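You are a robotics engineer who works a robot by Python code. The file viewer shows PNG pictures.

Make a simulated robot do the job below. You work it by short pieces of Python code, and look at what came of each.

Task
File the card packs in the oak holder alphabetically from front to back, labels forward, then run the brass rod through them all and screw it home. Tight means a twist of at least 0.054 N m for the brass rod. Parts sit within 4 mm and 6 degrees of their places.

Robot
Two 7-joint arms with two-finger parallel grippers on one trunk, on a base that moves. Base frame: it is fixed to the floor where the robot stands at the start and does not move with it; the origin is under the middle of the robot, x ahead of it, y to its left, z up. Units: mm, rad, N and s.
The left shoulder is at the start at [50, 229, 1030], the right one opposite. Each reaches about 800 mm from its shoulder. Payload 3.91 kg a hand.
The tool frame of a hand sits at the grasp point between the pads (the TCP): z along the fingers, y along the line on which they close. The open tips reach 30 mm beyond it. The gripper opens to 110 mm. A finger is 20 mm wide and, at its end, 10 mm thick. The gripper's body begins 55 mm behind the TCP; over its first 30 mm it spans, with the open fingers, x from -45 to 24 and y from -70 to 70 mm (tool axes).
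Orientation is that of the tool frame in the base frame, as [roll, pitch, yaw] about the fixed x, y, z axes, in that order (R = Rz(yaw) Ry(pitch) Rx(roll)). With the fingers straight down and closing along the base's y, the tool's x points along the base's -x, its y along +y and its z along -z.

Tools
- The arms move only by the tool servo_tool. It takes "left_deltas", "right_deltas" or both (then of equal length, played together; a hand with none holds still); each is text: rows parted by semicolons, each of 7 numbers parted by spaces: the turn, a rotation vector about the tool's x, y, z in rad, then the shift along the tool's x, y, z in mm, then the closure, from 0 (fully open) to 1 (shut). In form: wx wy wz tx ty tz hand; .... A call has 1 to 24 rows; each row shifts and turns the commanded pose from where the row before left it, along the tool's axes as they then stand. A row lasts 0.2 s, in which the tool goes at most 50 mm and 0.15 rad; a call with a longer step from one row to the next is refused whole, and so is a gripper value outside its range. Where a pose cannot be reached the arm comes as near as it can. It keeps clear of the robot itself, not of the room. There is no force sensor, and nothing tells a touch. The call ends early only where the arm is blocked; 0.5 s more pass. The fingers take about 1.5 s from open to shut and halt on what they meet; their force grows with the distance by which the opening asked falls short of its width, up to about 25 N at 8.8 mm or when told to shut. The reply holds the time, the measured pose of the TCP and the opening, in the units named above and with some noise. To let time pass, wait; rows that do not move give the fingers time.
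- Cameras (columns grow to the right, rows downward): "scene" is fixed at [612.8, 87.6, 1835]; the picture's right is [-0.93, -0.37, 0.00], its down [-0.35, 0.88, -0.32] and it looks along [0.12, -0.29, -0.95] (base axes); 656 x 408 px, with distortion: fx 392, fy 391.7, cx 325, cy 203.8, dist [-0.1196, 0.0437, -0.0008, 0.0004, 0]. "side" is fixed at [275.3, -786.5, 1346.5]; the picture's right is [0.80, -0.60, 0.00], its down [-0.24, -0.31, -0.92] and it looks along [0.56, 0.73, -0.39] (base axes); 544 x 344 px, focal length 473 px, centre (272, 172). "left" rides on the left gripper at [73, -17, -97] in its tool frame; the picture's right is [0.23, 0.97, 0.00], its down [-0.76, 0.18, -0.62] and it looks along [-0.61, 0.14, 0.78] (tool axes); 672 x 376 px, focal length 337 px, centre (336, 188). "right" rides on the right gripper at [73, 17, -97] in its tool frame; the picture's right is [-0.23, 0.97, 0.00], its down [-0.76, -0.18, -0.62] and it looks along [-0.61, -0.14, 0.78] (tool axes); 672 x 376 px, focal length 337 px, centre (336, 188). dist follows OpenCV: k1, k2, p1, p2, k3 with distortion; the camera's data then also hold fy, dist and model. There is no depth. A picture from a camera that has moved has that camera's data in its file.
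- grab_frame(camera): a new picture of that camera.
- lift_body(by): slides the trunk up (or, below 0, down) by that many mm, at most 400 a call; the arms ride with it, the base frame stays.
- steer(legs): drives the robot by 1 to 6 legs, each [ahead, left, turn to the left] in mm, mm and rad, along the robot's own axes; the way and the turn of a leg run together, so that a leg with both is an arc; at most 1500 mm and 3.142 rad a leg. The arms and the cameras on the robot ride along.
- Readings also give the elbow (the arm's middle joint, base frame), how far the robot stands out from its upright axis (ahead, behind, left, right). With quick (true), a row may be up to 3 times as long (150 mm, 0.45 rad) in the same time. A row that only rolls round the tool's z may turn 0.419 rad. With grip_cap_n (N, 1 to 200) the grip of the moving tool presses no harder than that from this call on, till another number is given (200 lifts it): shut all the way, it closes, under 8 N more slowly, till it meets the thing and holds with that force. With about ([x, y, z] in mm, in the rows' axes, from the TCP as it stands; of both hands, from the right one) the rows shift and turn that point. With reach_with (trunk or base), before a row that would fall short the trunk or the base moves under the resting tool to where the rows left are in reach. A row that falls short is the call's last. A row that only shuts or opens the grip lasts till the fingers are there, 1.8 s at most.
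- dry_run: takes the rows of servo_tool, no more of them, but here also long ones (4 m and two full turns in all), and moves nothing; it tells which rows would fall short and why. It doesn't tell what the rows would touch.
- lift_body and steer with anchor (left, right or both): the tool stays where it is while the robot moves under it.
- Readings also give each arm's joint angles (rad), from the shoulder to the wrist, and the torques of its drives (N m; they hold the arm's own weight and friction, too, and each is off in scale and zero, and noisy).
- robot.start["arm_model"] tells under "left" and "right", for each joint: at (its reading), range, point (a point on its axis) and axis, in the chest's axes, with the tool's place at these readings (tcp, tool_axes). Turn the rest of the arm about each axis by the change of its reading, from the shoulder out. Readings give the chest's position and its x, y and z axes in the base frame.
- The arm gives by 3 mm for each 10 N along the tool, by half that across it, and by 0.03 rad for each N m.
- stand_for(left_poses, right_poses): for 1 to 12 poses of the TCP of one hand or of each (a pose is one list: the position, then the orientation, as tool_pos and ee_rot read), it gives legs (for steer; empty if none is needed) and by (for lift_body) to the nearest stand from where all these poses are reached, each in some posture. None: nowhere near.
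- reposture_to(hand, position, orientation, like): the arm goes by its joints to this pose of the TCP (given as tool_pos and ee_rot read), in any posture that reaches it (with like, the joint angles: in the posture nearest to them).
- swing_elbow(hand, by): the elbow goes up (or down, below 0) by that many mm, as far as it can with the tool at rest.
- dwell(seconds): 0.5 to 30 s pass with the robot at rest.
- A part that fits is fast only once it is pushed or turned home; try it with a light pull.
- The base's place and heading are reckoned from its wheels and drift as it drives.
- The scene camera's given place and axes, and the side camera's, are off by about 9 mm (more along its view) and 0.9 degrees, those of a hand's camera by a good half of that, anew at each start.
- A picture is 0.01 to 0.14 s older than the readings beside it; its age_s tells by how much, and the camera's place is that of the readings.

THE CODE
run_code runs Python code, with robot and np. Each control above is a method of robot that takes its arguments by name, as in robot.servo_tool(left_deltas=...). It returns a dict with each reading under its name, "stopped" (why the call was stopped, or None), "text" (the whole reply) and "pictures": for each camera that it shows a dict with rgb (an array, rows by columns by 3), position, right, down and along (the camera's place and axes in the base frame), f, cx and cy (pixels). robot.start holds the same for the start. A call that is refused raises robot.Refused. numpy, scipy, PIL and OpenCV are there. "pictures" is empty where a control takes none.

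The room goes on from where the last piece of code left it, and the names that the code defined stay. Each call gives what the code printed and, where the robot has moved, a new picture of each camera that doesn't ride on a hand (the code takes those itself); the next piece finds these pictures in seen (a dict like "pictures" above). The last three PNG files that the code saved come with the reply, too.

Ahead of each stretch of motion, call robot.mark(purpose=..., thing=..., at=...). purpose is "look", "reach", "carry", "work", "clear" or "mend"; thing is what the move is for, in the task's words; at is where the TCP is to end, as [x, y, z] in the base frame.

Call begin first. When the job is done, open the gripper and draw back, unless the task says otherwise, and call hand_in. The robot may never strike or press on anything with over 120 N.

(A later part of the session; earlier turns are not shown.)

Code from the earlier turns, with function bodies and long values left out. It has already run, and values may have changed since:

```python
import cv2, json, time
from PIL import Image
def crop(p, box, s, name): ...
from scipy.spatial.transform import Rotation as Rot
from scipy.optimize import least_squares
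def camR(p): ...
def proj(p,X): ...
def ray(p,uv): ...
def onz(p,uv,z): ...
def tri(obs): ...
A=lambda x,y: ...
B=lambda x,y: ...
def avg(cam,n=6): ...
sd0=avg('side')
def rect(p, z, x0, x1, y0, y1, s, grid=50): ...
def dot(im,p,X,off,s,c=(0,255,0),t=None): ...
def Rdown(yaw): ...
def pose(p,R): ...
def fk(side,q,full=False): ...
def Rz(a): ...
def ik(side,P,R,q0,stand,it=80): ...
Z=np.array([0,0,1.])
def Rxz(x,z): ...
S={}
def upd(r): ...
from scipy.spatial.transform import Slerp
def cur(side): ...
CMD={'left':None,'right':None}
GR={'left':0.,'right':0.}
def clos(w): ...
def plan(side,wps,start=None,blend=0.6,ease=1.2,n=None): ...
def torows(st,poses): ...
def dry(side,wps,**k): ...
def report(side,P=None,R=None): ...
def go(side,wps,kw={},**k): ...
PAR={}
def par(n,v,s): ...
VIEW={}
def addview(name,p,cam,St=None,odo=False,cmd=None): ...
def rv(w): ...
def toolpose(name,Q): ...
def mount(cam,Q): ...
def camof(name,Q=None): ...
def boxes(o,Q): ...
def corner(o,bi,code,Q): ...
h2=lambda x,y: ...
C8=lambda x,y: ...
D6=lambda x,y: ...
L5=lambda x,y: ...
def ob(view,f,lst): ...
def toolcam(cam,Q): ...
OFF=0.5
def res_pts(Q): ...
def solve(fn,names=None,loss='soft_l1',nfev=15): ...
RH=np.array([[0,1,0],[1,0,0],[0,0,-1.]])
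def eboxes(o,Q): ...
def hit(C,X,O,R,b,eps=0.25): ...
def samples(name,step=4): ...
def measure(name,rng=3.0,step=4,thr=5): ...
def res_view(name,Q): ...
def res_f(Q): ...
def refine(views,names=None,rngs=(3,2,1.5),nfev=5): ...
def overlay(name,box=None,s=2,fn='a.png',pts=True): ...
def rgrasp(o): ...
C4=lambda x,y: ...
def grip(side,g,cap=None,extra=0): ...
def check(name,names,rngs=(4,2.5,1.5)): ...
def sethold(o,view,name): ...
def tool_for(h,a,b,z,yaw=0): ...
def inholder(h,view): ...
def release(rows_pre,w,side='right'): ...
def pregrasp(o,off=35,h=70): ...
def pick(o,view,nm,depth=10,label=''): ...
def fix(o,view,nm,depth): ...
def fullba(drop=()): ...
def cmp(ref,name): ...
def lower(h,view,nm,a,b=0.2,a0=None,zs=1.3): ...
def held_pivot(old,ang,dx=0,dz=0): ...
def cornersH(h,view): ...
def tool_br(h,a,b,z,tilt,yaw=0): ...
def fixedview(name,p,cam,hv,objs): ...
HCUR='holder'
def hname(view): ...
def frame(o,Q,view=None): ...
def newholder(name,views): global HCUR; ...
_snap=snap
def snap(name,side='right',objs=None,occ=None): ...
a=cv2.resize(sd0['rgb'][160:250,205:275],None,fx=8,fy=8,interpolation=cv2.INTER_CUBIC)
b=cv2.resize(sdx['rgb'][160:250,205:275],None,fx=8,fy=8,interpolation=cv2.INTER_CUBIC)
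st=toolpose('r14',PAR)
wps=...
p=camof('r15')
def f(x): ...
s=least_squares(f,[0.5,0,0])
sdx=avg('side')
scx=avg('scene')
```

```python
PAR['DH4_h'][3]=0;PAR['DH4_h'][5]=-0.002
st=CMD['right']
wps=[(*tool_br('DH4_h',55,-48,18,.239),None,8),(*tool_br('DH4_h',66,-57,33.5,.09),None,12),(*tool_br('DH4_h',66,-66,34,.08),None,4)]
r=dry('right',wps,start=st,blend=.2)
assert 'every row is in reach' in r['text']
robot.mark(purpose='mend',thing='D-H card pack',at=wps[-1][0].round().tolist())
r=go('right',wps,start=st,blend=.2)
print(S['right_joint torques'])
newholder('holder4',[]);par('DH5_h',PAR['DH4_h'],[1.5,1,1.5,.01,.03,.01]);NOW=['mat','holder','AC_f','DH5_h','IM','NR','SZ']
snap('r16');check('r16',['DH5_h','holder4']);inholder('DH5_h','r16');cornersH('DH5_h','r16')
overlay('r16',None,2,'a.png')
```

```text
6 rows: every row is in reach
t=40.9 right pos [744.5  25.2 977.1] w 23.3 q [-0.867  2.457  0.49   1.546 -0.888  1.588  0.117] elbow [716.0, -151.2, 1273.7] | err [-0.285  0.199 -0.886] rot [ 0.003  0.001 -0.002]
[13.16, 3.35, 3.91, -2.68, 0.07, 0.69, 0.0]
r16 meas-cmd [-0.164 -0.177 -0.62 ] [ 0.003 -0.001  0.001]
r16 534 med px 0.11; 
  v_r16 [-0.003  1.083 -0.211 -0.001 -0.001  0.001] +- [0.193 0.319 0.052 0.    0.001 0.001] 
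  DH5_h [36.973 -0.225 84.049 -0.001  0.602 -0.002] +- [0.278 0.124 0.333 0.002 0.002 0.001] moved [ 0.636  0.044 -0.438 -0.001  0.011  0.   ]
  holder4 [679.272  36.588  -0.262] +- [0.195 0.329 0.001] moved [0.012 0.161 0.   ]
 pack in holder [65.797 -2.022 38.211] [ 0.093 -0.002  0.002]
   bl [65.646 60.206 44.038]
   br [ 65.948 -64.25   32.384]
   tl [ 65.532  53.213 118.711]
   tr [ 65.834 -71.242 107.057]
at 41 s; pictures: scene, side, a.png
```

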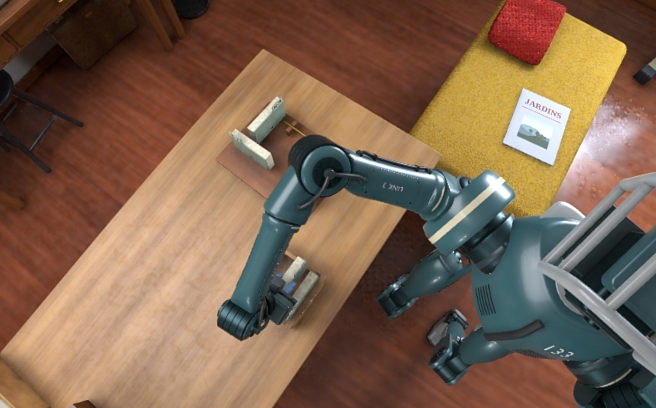

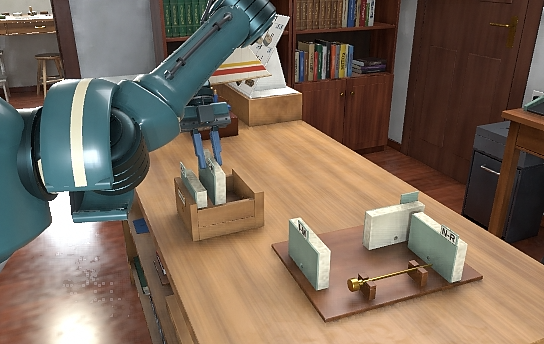

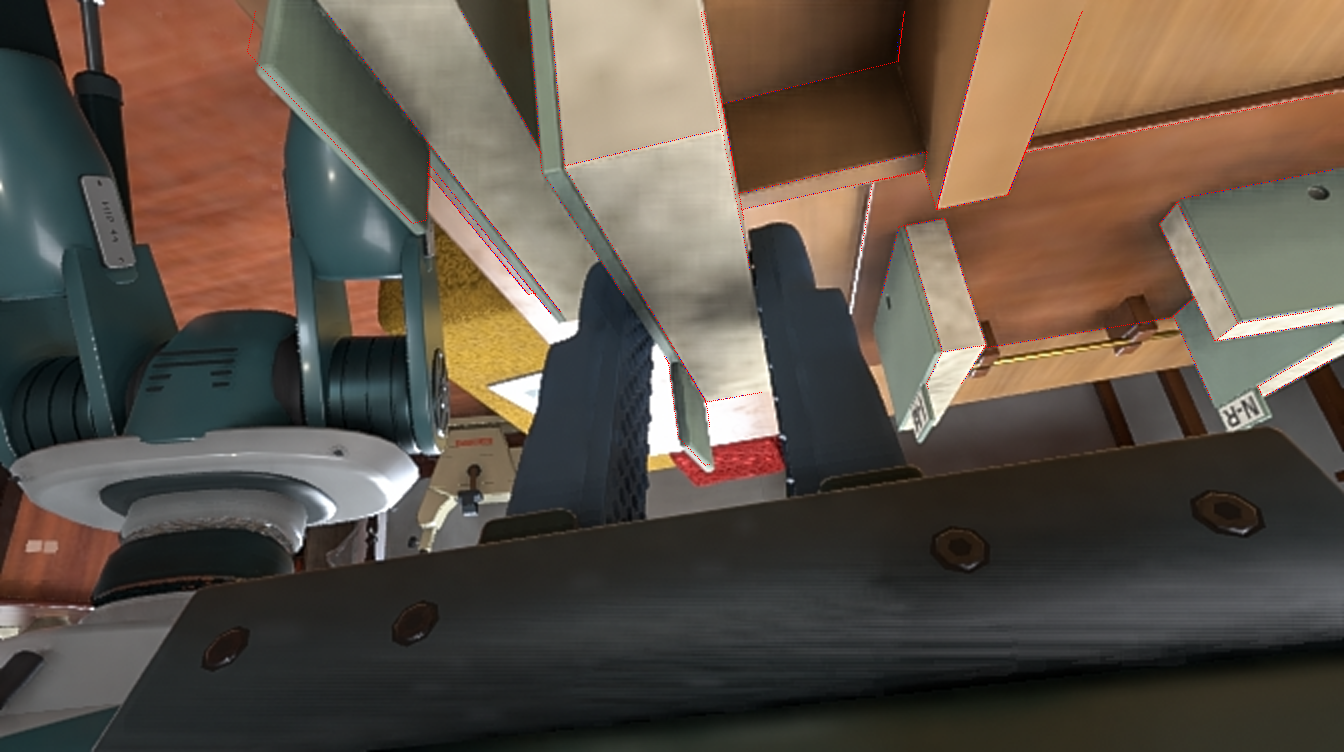

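```python
st=CMD['right'];ref=VIEW['r16']['p']
robot.mark(purpose='carry',thing='D-H card pack',at=(st[0]-38*Z).round().tolist())
r=go('right',[(st[0]-10*Z,st[1],None,2.5)],start=st)
print(S['right_joint torques'])
newholder('holder5',[]);par('DH6_h',PAR['DH5_h'],[1.5,1,1.5,.01,.03,.01]);NOW=['mat','holder','AC_f','DH6_h','IM','NR','SZ']
snap('r17');check('r17',['DH6_h','holder5']);inholder('DH6_h','r17');cornersH('DH6_h','r17')
overlay('r17',None,2,'a.png')
```

```text
t=42.4 right pos [745.5  25.6 968.6] w 23.3 q [-0.887  2.457  0.485  1.545 -0.894  1.569  0.115] elbow [717.4, -147.7, 1269.9] | err [0.715 0.599 0.614] rot [0.003 0.001 0.   ]
[11.31, 3.64, 2.93, -2.07, 0.22, 1.27, -0.03]
r17 meas-cmd [0.405 0.003 0.454] [ 0.003 -0.     0.002]
r17 481 med px 0.12; 
  v_r17 [ 0.522  0.677 -0.478 -0.    -0.     0.002] +- [0.198 0.339 0.061 0.    0.001 0.001] 
  DH6_h [37.027 -0.214 83.984 -0.001  0.602 -0.002] +- [0.279 0.111 0.329 0.001 0.002 0.001] moved [ 0.053  0.011 -0.064  0.     0.     0.   ]
  holder5 [678.969  35.692  -0.261] +- [0.199 0.356 0.001] moved [-0.303 -0.896  0.001]
 pack in holder [66.878 -0.983 29.047] [ 0.094 -0.     0.002]
   bl [66.764 61.242 34.9  ]
   br [ 66.992 -63.208  23.194]
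   tl [ 66.737  54.219 109.571]
   tr [ 66.964 -70.232  97.865]
at 42 s; pictures: scene, side, a.png
```

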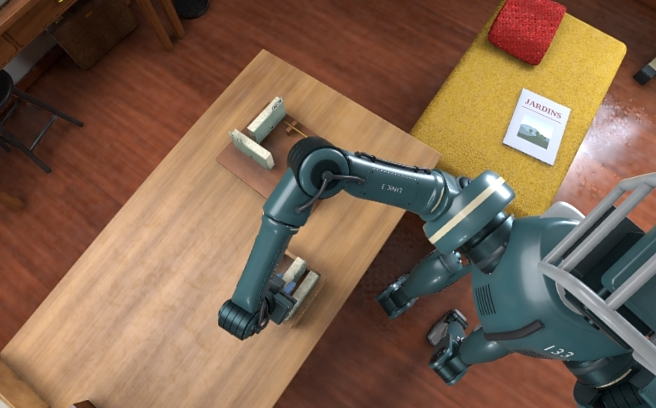

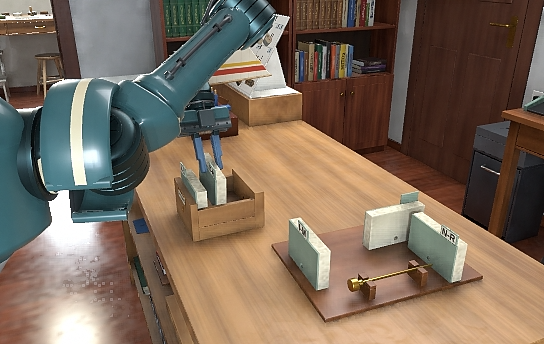

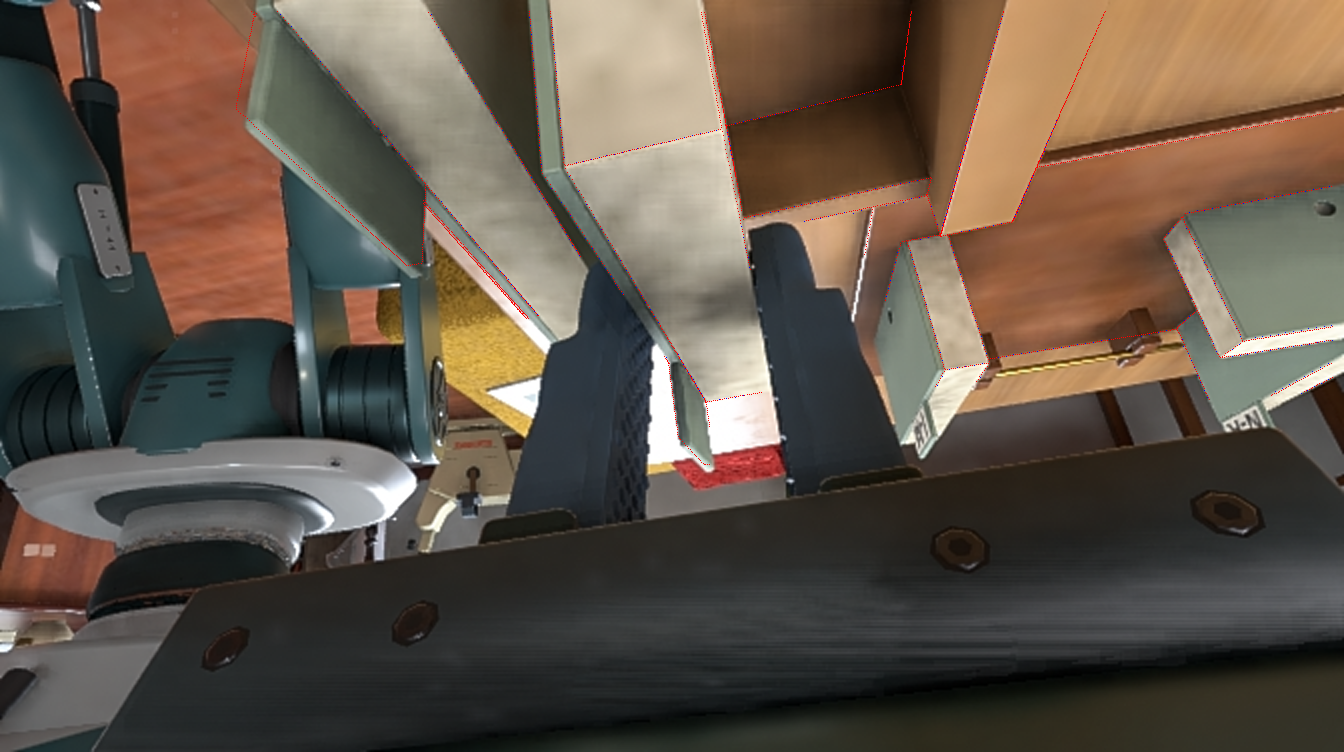

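```python
st=toolpose('r17',PAR)
PAR['DH6_h'][3]=0
wps=[(*tool_br('DH6_h',66,-63.0,19,.02),None,4),(*tool_br('DH6_h',65.5,-62.8,0.2,0),None,6)]
r=dry('right',wps,start=st,blend=.2)
assert 'every row is in reach' in r['text']
r=go('right',wps,start=st,blend=.2)
print(S['right_joint torques'])
newholder('holder6',[]);par('DH7_h',PAR['DH6_h'],[1.5,1,1.5,.01,.03,.01]);NOW=['mat','holder','AC_f','DH7_h','IM','NR','SZ']
snap('r18');check('r18',['DH7_h','holder6']);inholder('DH7_h','r18');cornersH('DH7_h','r18')
overlay('r18',None,2,'a.png')
```

```text
8 rows: every row is in reach
t=44.5 right pos [746.2  32.6 937. ] w 23.3 q [-1.026  2.538  0.49   1.426 -0.862  1.599  0.077] elbow [714.8, -114.7, 1245.8] | err [-0.567 -2.325 -0.914] rot [-0.006  0.001  0.004]
[12.98, 2.86, 3.67, -2.89, 0.29, 0.51, -0.03]
r18 meas-cmd [ 0.223 -2.344 -0.675] [-0.006  0.002  0.005]
r18 538 med px 0.17; 
  v_r18 [-0.147  0.669 -0.054 -0.     0.     0.001] +- [0.201 0.357 0.032 0.    0.001 0.001] 
  DH7_h [37.376 -0.054 83.46  -0.001  0.604 -0.001] +- [0.336 0.247 0.429 0.003 0.002 0.002] moved [ 0.349  0.16  -0.524 -0.001  0.002  0.001]
  holder6 [678.369  34.539  -0.26 ] +- [0.2   0.388 0.001] moved [-0.6   -1.153  0.001]
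 pack in holder [66.509 -0.639 -0.192] [-0.004 -0.001  0.005]
   bl [66.204 61.86  -0.459]
   br [ 66.813 -63.137   0.074]
   tl [66.131 62.179 74.54 ]
   tr [ 66.74  -62.818  75.073]
at 44 s; pictures: scene, side, a.png
```

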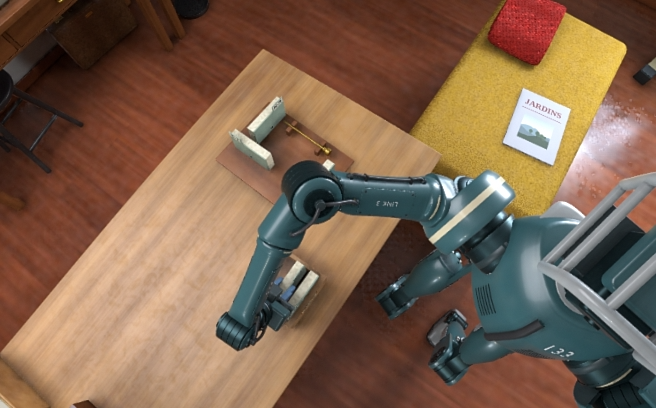

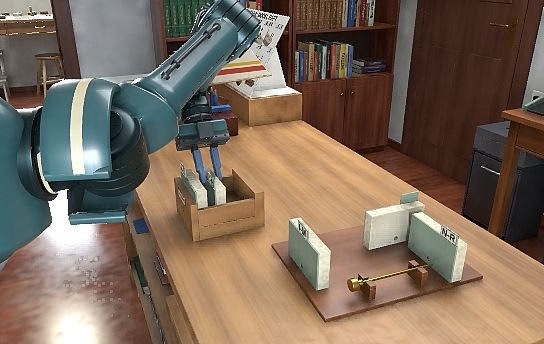

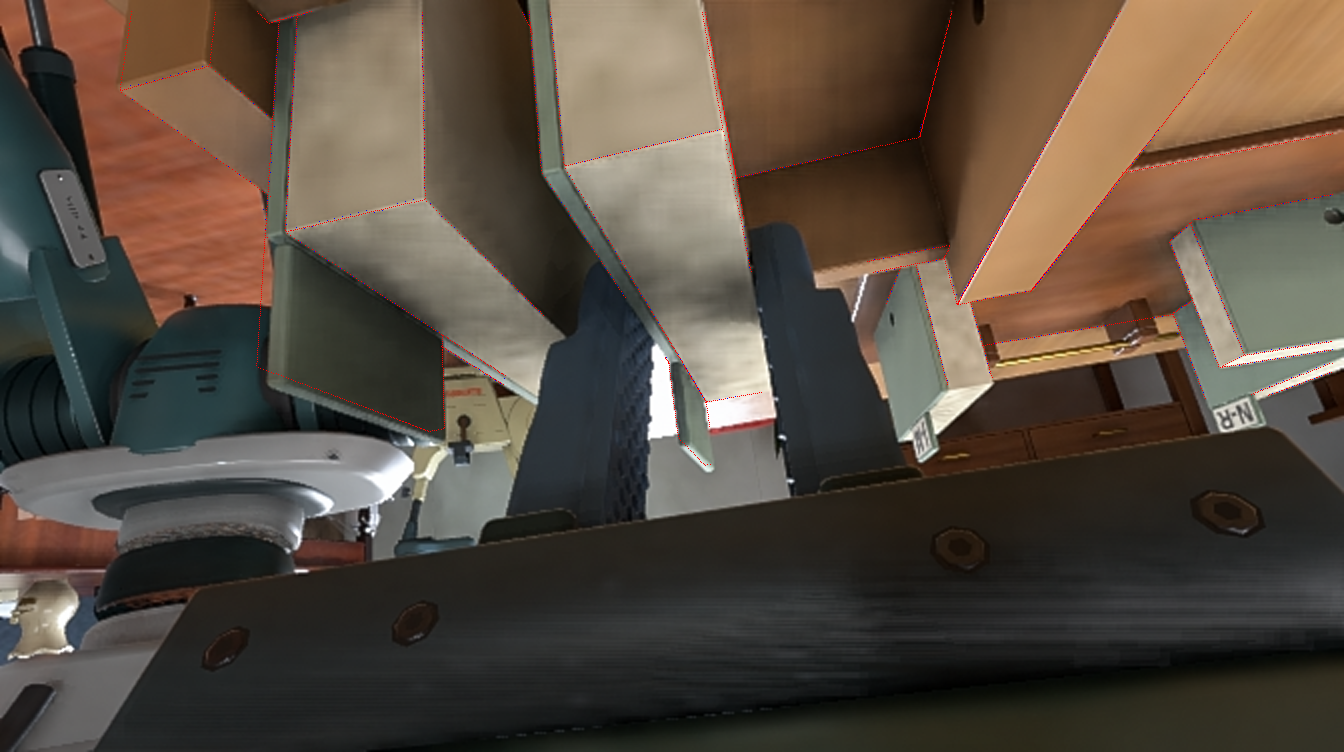

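```python
st=CMD['right']
robot.mark(purpose='clear',thing='D-H card pack',at=(st[0]+st[1]@[0,0,-45]).round().tolist())
r=release([],31);print(S['right_width'])
par('DH_f',[66.5,-.5,0],[2,1,.02]);NOW=['mat','holder','AC_f','DH_f','IM','NR','SZ']
Pp,Rg=pregrasp('IM')
Pa=st[0]+st[1]@[0,0,-22]+22*Z;Rm=Slerp([0,1],Rot.from_matrix([st[1],Rg]))(.3).as_matrix()
wps=[(Pa,st[1],clos(31),18),(np.r_[Pa[:2]-[0,25],1002],Rm,clos(34),30),(np.r_[Pp[:2]+[-15,60],998],Rg,clos(46)),(Pp,Rg,clos(46),30)]
r=dry('right',wps,start=st,blend=.4)
assert 'every row is in reach' in r['text']
robot.mark(purpose='reach',thing='I-M card pack',at=(rgrasp('IM')[0]+95*Z).round().tolist())
r=go('right',wps,start=st,blend=.4)
snap('r19');check('r19',['IM'])
overlay('r19',None,2,'a.png')
```

```text
31.5
12 rows: every row is in reach
t=48.8 right pos [ 782.2 -232.3  973. ] w 45.7 q [-0.915  1.033  1.312  2.129 -1.686  2.012 -0.188] elbow [633.0, -460.6, 1038.8] | err [-0.195 -3.948  2.484] rot [-0.003  0.003 -0.004]
r19 meas-cmd [-0.075 -4.327  2.421] [-0.003  0.001 -0.004]
r19 270 med px 0.14; 
  v_r19 [-0.545 -0.59  -0.547 -0.001 -0.001  0.001] +- [0.11  0.119 0.097 0.001 0.001 0.001] 
  IM [ 772.349 -262.037   -0.302] +- [0.079 0.127 0.001] moved [ 0.472 -0.302  0.003]
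at 49 s; pictures: scene, side, a.png
```

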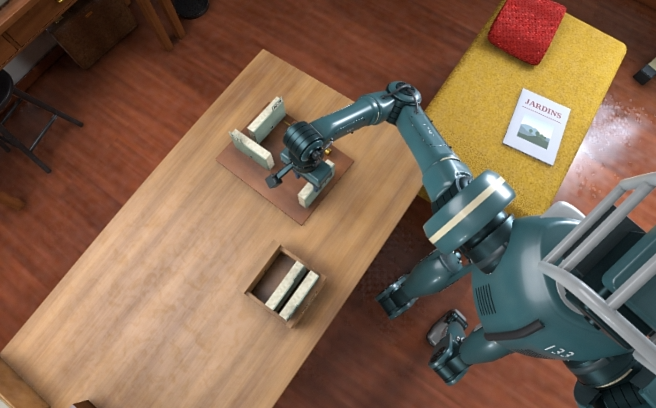

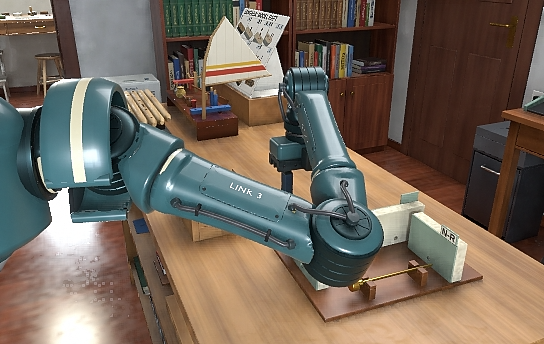

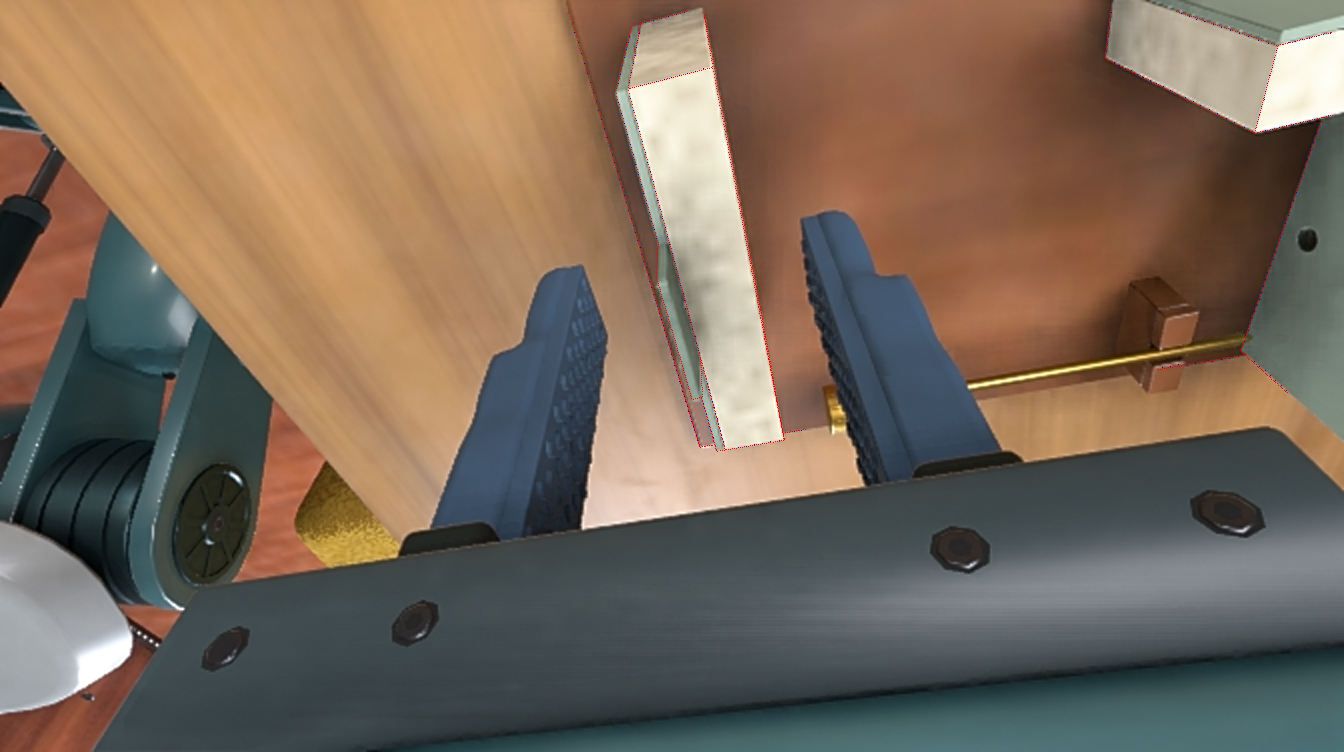

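```python
CH={'right':(CMD['right'][0]+[-1.3,-1.5,-.8],CMD['right'][1]),'left':None}
_torows=torows
def advance(side,st,end):
    if CH[side] is None: CH[side]=st
    P,R=CH[side];CH[side]=(P+R@(st[1].T@(end[0]-st[0])),R@st[1].T@end[1])
_go=go
def go(side,wps,kw={},**k):
    st=k.get('start') or cur(side);k['start']=st
    r=_go(side,wps,kw,**k);advance(side,st,CMD[side]);return r
def mix(A_,B_,k): return (A_[0]*(1-k)+B_[0]*k, Slerp([0,1],Rot.from_matrix([A_[1],B_[1]]))(k).as_matrix())
def dev(view,side='right',learn=0):
    a=toolpose(view,PAR);print(' actual-chain',a[0]-CH[side][0],Rot.from_matrix(a[1]@CH[side][1].T).as_rotvec())
    if learn: CH[side]=mix(CH[side],a,learn)
def startat(view,k,side='right'): return mix(CH[side],toolpose(view,PAR),k)
def pick(o,view,nm,depth=10,k=.4):
    O,Rg=rgrasp(o);st=startat(view,k);Pg=O+Z*(75+30-depth)
    r=go('right',[(Pg+Z*(depth+22),Rg,None,25),(Pg,Rg,None,14)],start=st,blend=.4)
    snap(nm);check(nm,[])
    refine([view,nm],['v_'+view,'v_'+nm,o],rngs=(1.5,));print(PAR[o]);dev(nm,learn=.2)
    P,R=toolpose(nm,PAR);O,Ro=frame(o,PAR);rel=R.T@(O-P);print('pack in tool',rel)
    n=sum(len(m[0]) for k_,m in VIEW[nm]['M'].items() if k_[0]==o);print('edge points on pack',n)
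    ok=abs(rel[0])<5 and abs(rel[1])<3 and -3<rel[2]-(105-depth)<1.8 and n>40
    if ok: grip('right',1.0);sethold(o,nm,o[:2]+'_h')
    return ok
ok=pick('IM','r19','r20',depth=10.5)
overlay('r20',None,2,'a.png');ref=avg('right')
```

```text
t=50.3 right pos [ 771.8 -261.5  922.2] w 45.7 q [-0.951  0.871  1.236  2.166 -1.813  1.918 -0.316] elbow [593.6, -480.7, 1016.5] | err [-0.549  0.537  2.184] rot [-0.005  0.002  0.001]
r20 meas-cmd [-0.271  1.034  1.475] [-0.005  0.001  0.001]
r20 139 med px 0.08; 
  v_r20 [-0.058 -0.717 -0.401  0.001  0.001  0.001] +- [0.069 0.147 0.222 0.001 0.001 0.001] 
r19 270 med px 0.15; r20 139 med px 0.08; 
[ 772.315 -261.975   -0.303]
 actual-chain [-0.135 -1.031  2.134] [-0.006  0.001  0.001]
pack in tool [ 0.179  0.415 95.514]
edge points on pack 90
t=51.0 right pos [ 772.  -261.5  922. ] w 23.9 q [-0.951  0.871  1.236  2.166 -1.813  1.916 -0.316] elbow [593.6, -480.7, 1016.5] | err [-0.349  0.537  1.984] rot [-0.005  0.002  0.001]
in tool [ 0.179  0.415 95.514] [0.    0.004 0.003]
at 51 s; pictures: scene, side, a.png
```

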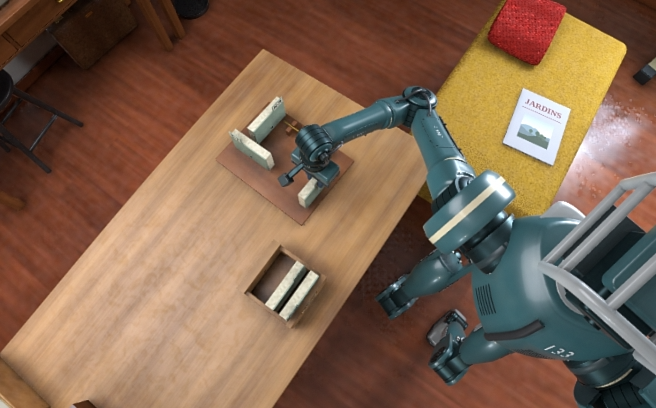

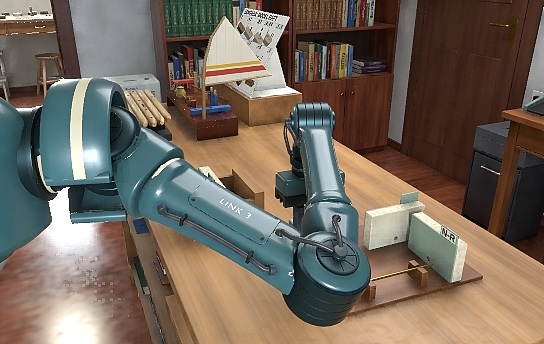

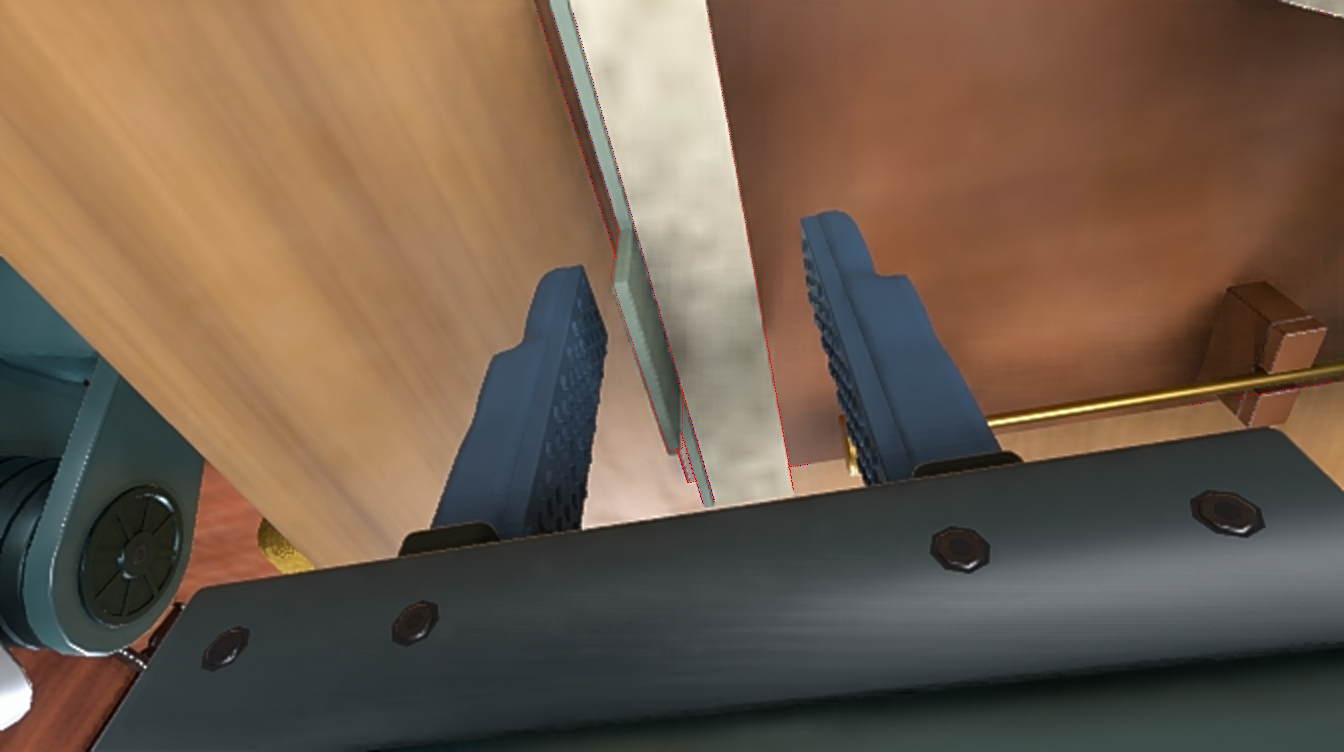

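```python
st=CH['right']
wps=[(st[0]+50*Z,st[1],None,28),(*tool_br('IM_h',118,-205,66,.04),None,40),(*tool_br('IM_h',106,-62,60,.1),None,40),(*tool_br('IM_h',103,-57.5,33,.1),None,16)]
r=dry('right',wps,start=st)
assert 'every row is in reach' in r['text']
robot.mark(purpose='carry',thing='I-M card pack',at=tool_for('IM_h',74.3,0,11)[0].round().tolist())
r=go('right',wps,start=st)
NOW=['mat','holder','AC_f','DH_f','IM_h','NR','SZ'];newholder('holder7',[])
snap('r21');check('r21',['IM_h','holder7','DH_f']);inholder('IM_h','r21');cornersH('IM_h','r21');dev('r21',learn=.2)
overlay('r21',None,2,'a.png');cmp(ref,'r21')
```

```text
12 rows: every row is in reach
t=53.8 right pos [775.2   3.2 982.5] w 23.7 q [-0.831  1.82   0.86   1.908 -1.431  1.442  0.244] elbow [745.5, -312.8, 1181.9] | err [-1.506 -0.353  0.672] rot [-0.006  0.002  0.002]
r21 meas-cmd [-0.842 -0.411  0.004] [-0.006  0.002  0.002]
r21 471 med px 0.10; 
  v_r21 [ 0.014 -0.006 -0.007  0.    -0.001 -0.   ] +- [0.682 0.682 0.068 0.001 0.001 0.001] 
  IM_h [ 0.179  0.246 95.677 -0.001  0.004  0.   ] +- [0.2   0.586 0.284 0.008 0.002 0.001] moved [ 0.     0.246  0.163 -0.001 -0.     0.   ]
  holder7 [678.112  34.641  -0.259] +- [0.688 0.709 0.001] moved [-0.257  0.102  0.002]
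  DH_f [66.216 -0.5    0.001] +- [0.054 1.    0.001] moved [-0.284 -0.     0.001]
 pack in holder [102.925   3.379  39.026] [ 0.095 -0.002 -0.   ]
   bl [102.929  65.6    44.93 ]
   br [102.922 -58.841  33.121]
   tl [102.769  58.514 119.594]
   tr [102.761 -65.927 107.785]
 actual-chain [-0.828 -0.417 -0.004] [-0.005  0.     0.002]
at 54 s; pictures: scene, side, a.png, b.png
```

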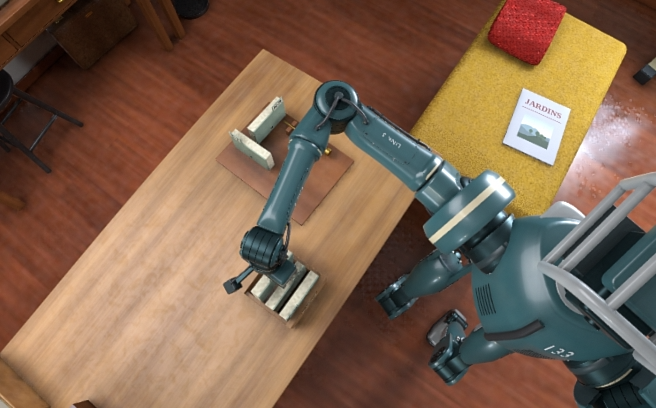

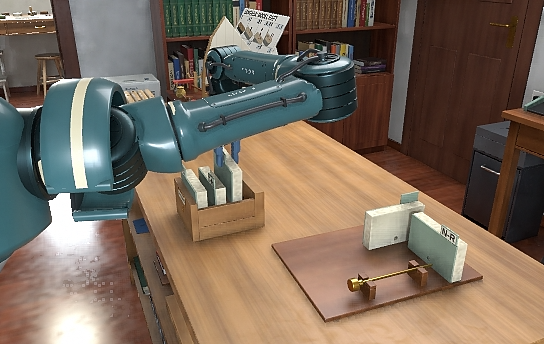

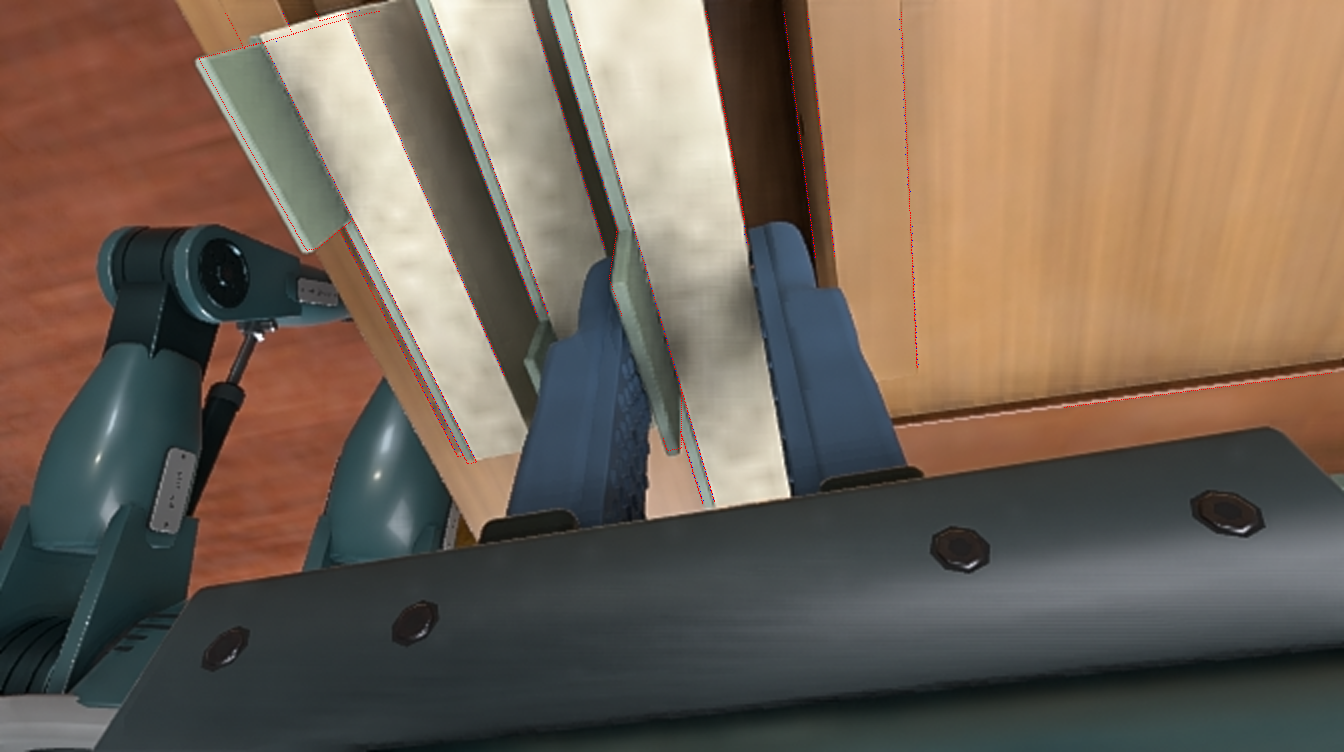

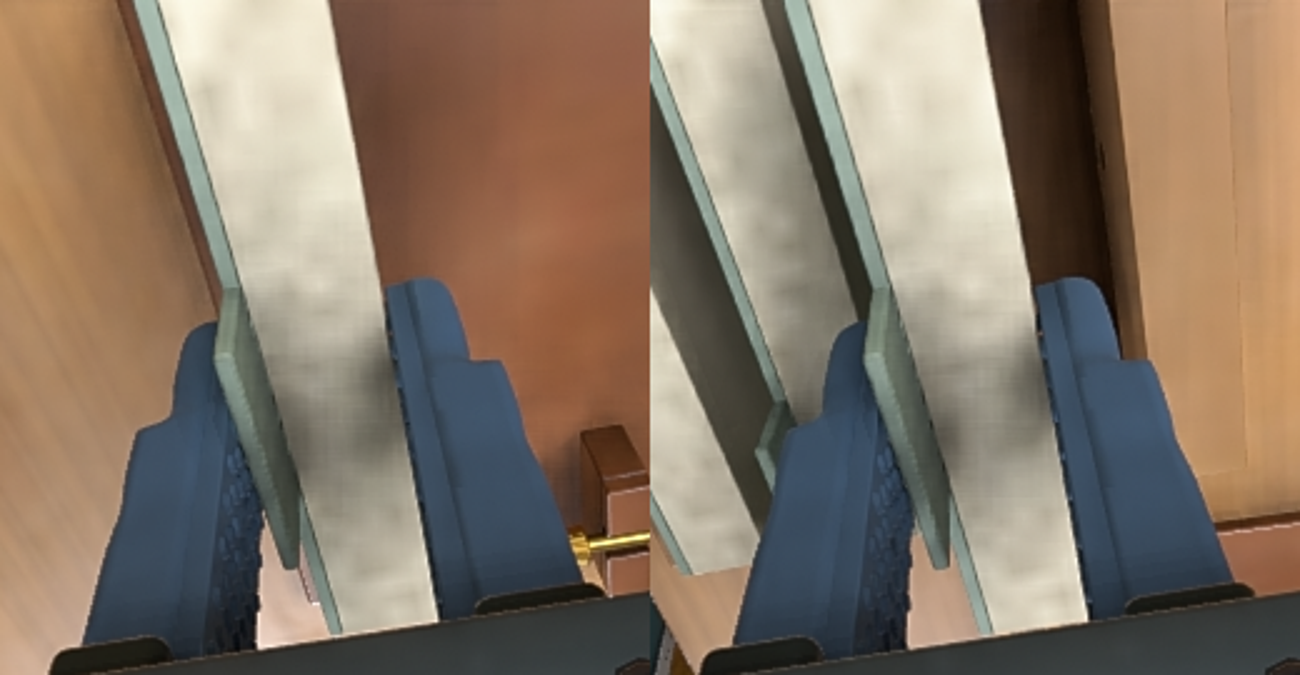

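```python
def rowsgo(side,st,poses,kw={}):
    ps=[(P,R,GR[side]) for P,R in poses]
    r=upd(robot.servo_tool(**{side+'_deltas':'; '.join(torows(st,ps))},**kw))
    if r.get('stopped'): print(r['text'])
    CMD[side]=poses[-1];advance(side,st,CMD[side]);report(side,*CMD[side]);return r
def enter(h,view,nm,a,b0,z0,tilt):
    st=toolpose(view,PAR);bt=-66.2
    ps=[tool_br(h,a,b0+(bt-b0)*f,z0+(33-z0)*f,tilt) for f in(.4,.8,1,1)]+[tool_br(h,a,bt+.25*i,33-z,tilt) for i,z in enumerate((2,5,8,11,13))]
    rowsgo('right',st,ps);print(S['right_joint torques'])
    newholder('holder_'+nm,[]);snap(nm);check(nm,[h,HCUR]);inholder(h,nm);cornersH(h,nm);dev(nm)
enter('IM_h','r21','r22',101,-58.8,33.1,.095)
overlay('r22',None,2,'a.png');cmp(ref,'r22')
```

```text
t=55.9 right pos [772.8  -1.  969.7] w 23.7 q [-0.836  1.792  0.841  1.937 -1.461  1.41   0.255] elbow [745.2, -318.1, 1176.3] | err [0.223 1.608 0.975] rot [ 0.014 -0.003 -0.002]
[6.98, 6.06, 5.03, -0.61, 0.35, 0.62, 0.0]
r22 meas-cmd [-0.288  1.193  1.165] [ 0.014 -0.004 -0.002]
r22 416 med px 0.10; 
  v_r22 [ 0.023  0.019  0.083  0.001 -0.001  0.   ] +- [0.682 0.682 0.063 0.001 0.001 0.001] 
  IM_h [ 0.179  0.239 95.674 -0.001  0.004 -0.   ] +- [0.2   0.586 0.287 0.008 0.002 0.001] moved [ 0.    -0.007 -0.004  0.     0.    -0.   ]
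  holder_r22 [677.681  34.294  -0.266] +- [0.685 0.692 0.001] moved [-0.431 -0.346 -0.007]
 pack in holder [100.845   0.727  27.328] [ 0.11  -0.     0.005]
   bl [100.501  62.846  34.213]
   br [101.189 -61.391  20.444]
   tl [100.499  54.584 108.756]
   tr [101.187 -69.653  94.987]
 actual-chain [-0.923  0.817  1.272] [ 0.01  -0.004 -0.001]
at 56 s; pictures: scene, side, a.png, b.png
```

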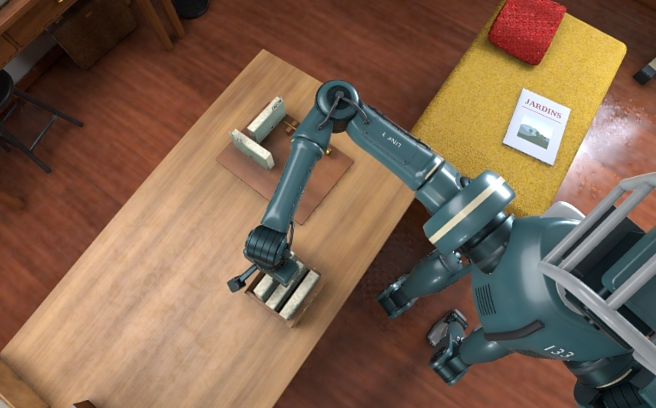

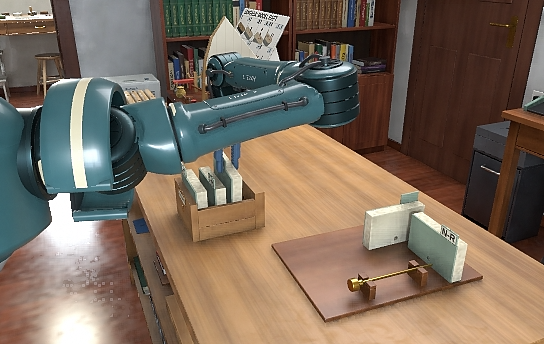

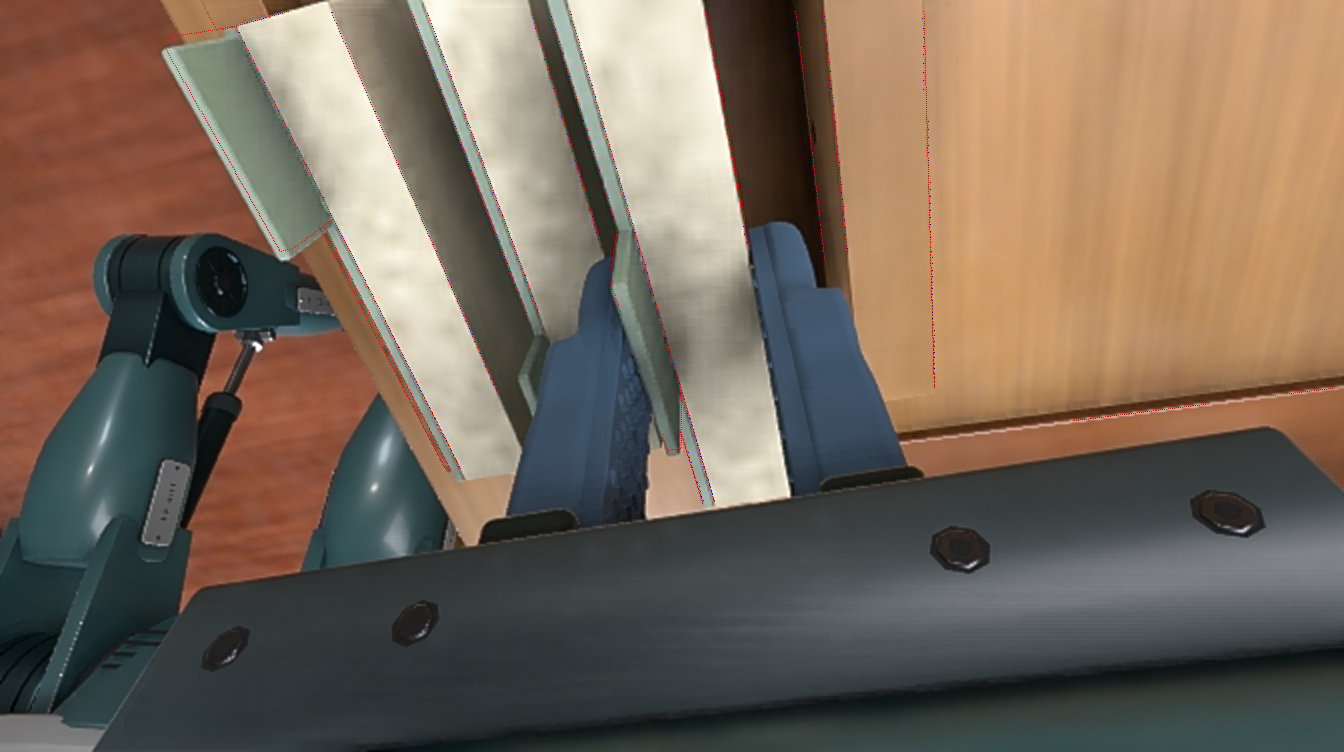

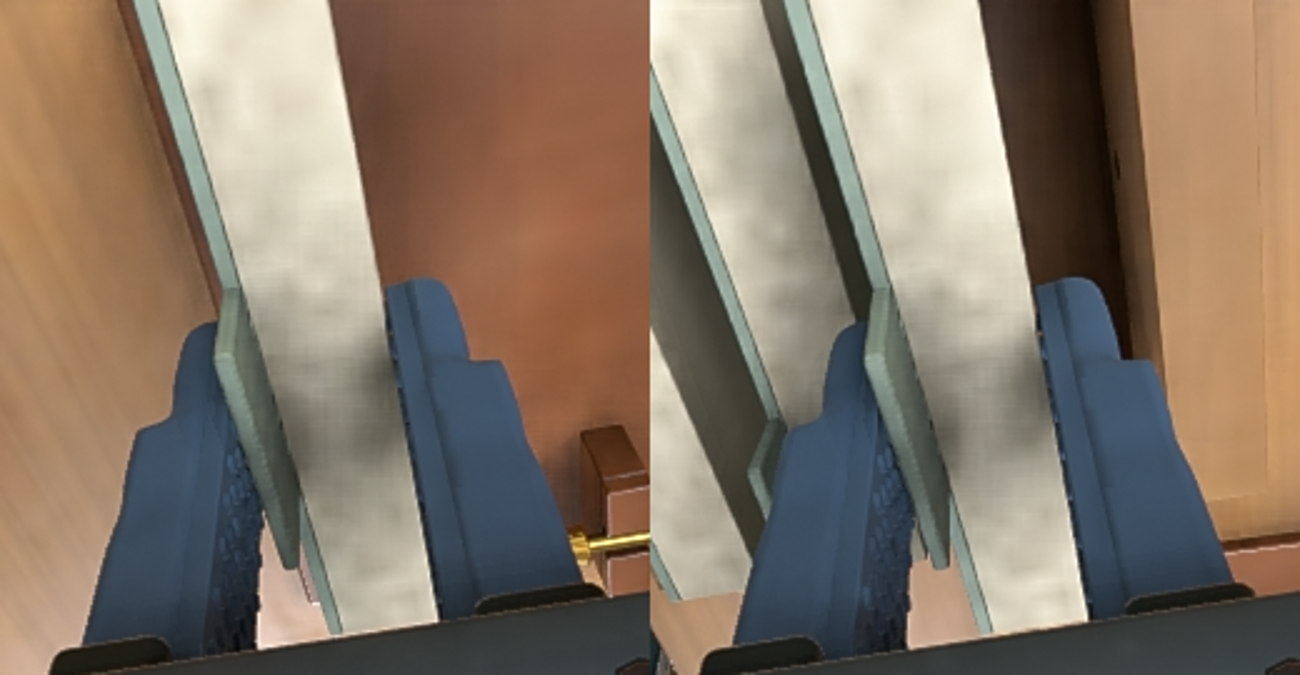

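```python
st=startat('r22',.2)
wps=[(*tool_br('IM_h',97,-62.5,17,.01),None,4),(*tool_br('IM_h',91,-62.5,13,0),None,6),(*tool_br('IM_h',78,-62.5,12.5,0),None,6),(*tool_br('IM_h',73.6,-62.5,11.8,0),None,3)]
r=go('right',wps,start=st,blend=.25)
print(S['right_joint torques'])
par('DH2_f',[50.2,-.5,0],[2,1,.02]);par('AC2_f',[26,0,0],[1,1,.02]);NOW=['mat','holder','AC2_f','DH2_f','IM_h','NR','SZ']
newholder('holder_r23',[]);snap('r23');check('r23',['IM_h',HCUR,'DH2_f','AC2_f']);inholder('IM_h','r23');cornersH('IM_h','r23');dev('r23')
overlay('r23',None,2,'a.png')
```

```text
t=58.0 right pos [750.   13.5 955.4] w 23.7 q [-0.85   1.953  0.759  1.911 -1.368  1.377  0.326] elbow [749.1, -281.2, 1199.9] | err [ 1.395 -1.727  0.398] rot [ 0.001  0.003 -0.001]
[8.7, 6.14, 5.99, -0.07, 0.55, -0.39, 0.0]
r23 meas-cmd [ 1.812 -1.023  0.043] [0.    0.002 0.001]
r23 363 med px 0.08; 
  v_r23 [-0.054 -0.004  0.252 -0.    -0.     0.   ] +- [0.682 0.682 0.072 0.001 0.001 0.001] 
  IM_h [ 0.179  0.28  95.697 -0.001  0.004  0.001] +- [0.2   0.585 0.288 0.008 0.002 0.001] moved [ 0.     0.041  0.024 -0.001 -0.     0.001]
  holder_r23 [678.668  34.375  -0.269] +- [0.688 0.726 0.001] moved [ 0.988  0.081 -0.003]
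  DH2_f [50.052  0.126  0.004] +- [0.1   0.306 0.002] moved [-0.148  0.626  0.004]
  AC2_f [25.945  0.201  0.004] +- [0.077 0.239 0.002] moved [-0.055  0.201  0.004]
 pack in holder [74.534 -0.688 12.071] [-0.001  0.001  0.003]
   bl [74.347 61.812 12.03 ]
   br [ 74.72  -63.188  12.111]
   tl [74.414 61.861 87.03 ]
   tr [ 74.787 -63.139  87.111]
 actual-chain [ 1.588 -0.832  0.563] [0.002 0.001 0.001]
at 58 s; pictures: scene, side, a.png
```

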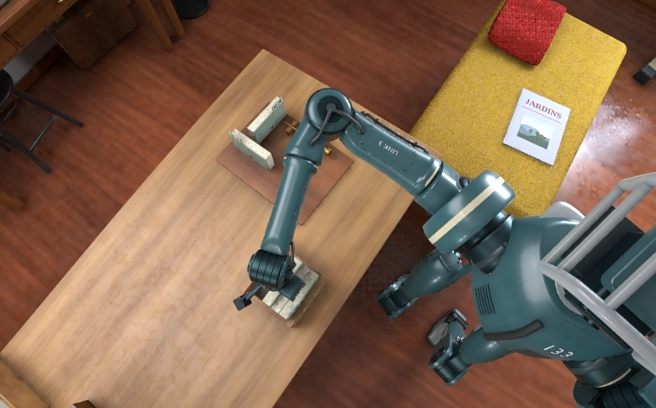

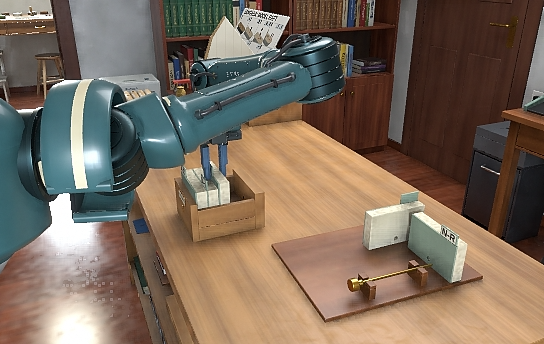

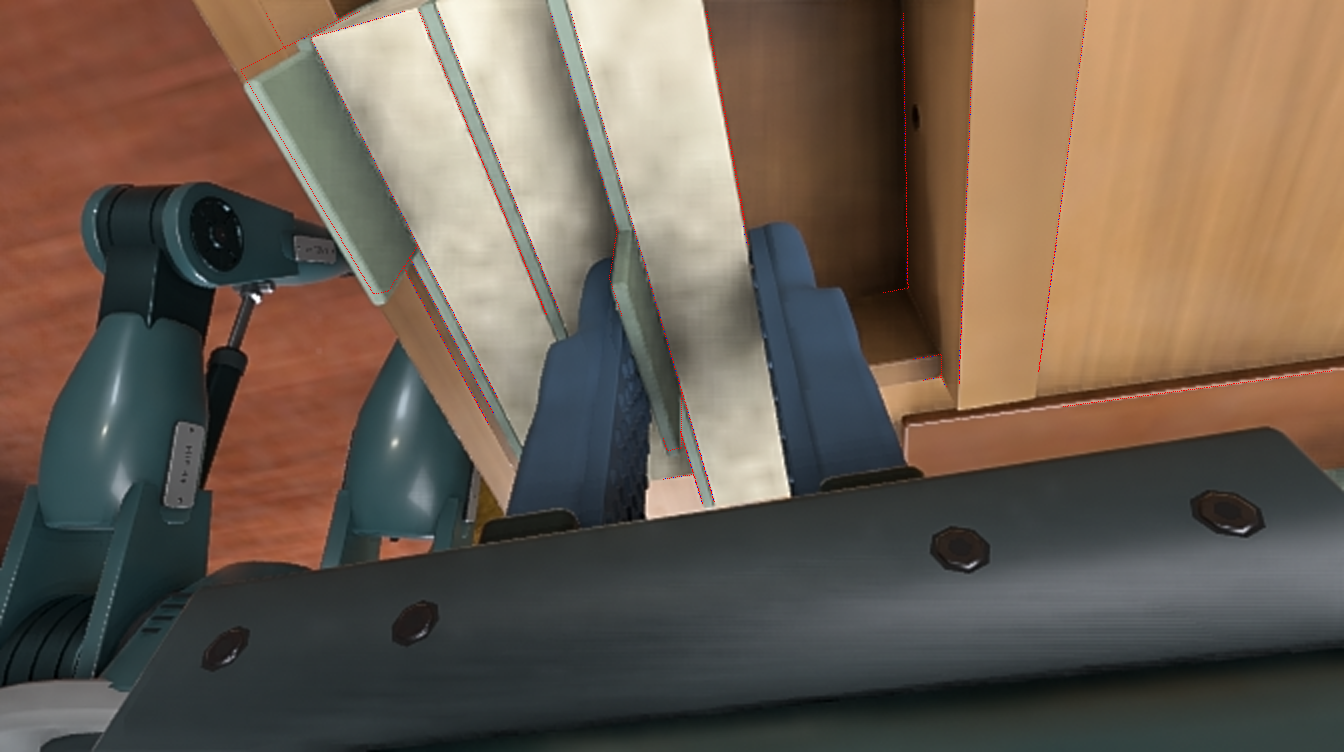

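```python
st=CMD['right'];O,Rh_=frame('holder',PAR)
P2=st[0]-1.5*Z-0.3*Rh_[:,0]
r=upd(robot.servo_tool(right_deltas='; '.join(torows(st,[(P2,st[1],1.0),(P2,st[1],1.0)]))));advance('right',st,(P2,st[1]));CMD['right']=(P2,st[1])
robot.mark(purpose='clear',thing='I-M card pack',at=(P2+45*Z).round().tolist())
r=release([],34)
par('IM_f',[74.3,0,0],[2,1,.02]);NOW=['mat','holder','AC2_f','DH2_f','IM_f','NR','SZ']
snap('r24');check('r24',['IM_f',HCUR,'DH2_f','AC2_f'])
overlay('r24',None,2,'a.png')
st=CH['right'];Pp,Rg=pregrasp('NR')
wps=[(st[0]+42*Z,st[1],clos(34),25),(Pp+22*Z+Rg@[40,0,0],Rg,clos(46)),(Pp,Rg,clos(46),25)]
r=dry('right',wps,start=st,blend=.4)
```

```text
r24 meas-cmd [ 0.99  -1.148  1.735] [-0.    -0.003  0.   ]
r24 364 med px 0.09; 
  v_r24 [-0.056  0.027 -0.229 -0.    -0.001  0.   ] +- [0.682 0.682 0.075 0.001 0.001 0.001] 
  IM_f [74.932 -0.521  0.003] +- [0.066 0.407 0.001] moved [ 0.632 -0.521  0.003]
  holder_r23 [678.703  33.799  -0.269] +- [0.693 0.772 0.001] moved [ 0.035 -0.576 -0.   ]
  DH2_f [50.053  0.476  0.002] +- [0.114 0.415 0.003] moved [ 0.001  0.35  -0.002]
  AC2_f [25.856  0.366  0.003] +- [0.083 0.378 0.002] moved [-0.089  0.165 -0.002]
16 rows: every row is in reach
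at 59 s; pictures: scene, side, a.png
```

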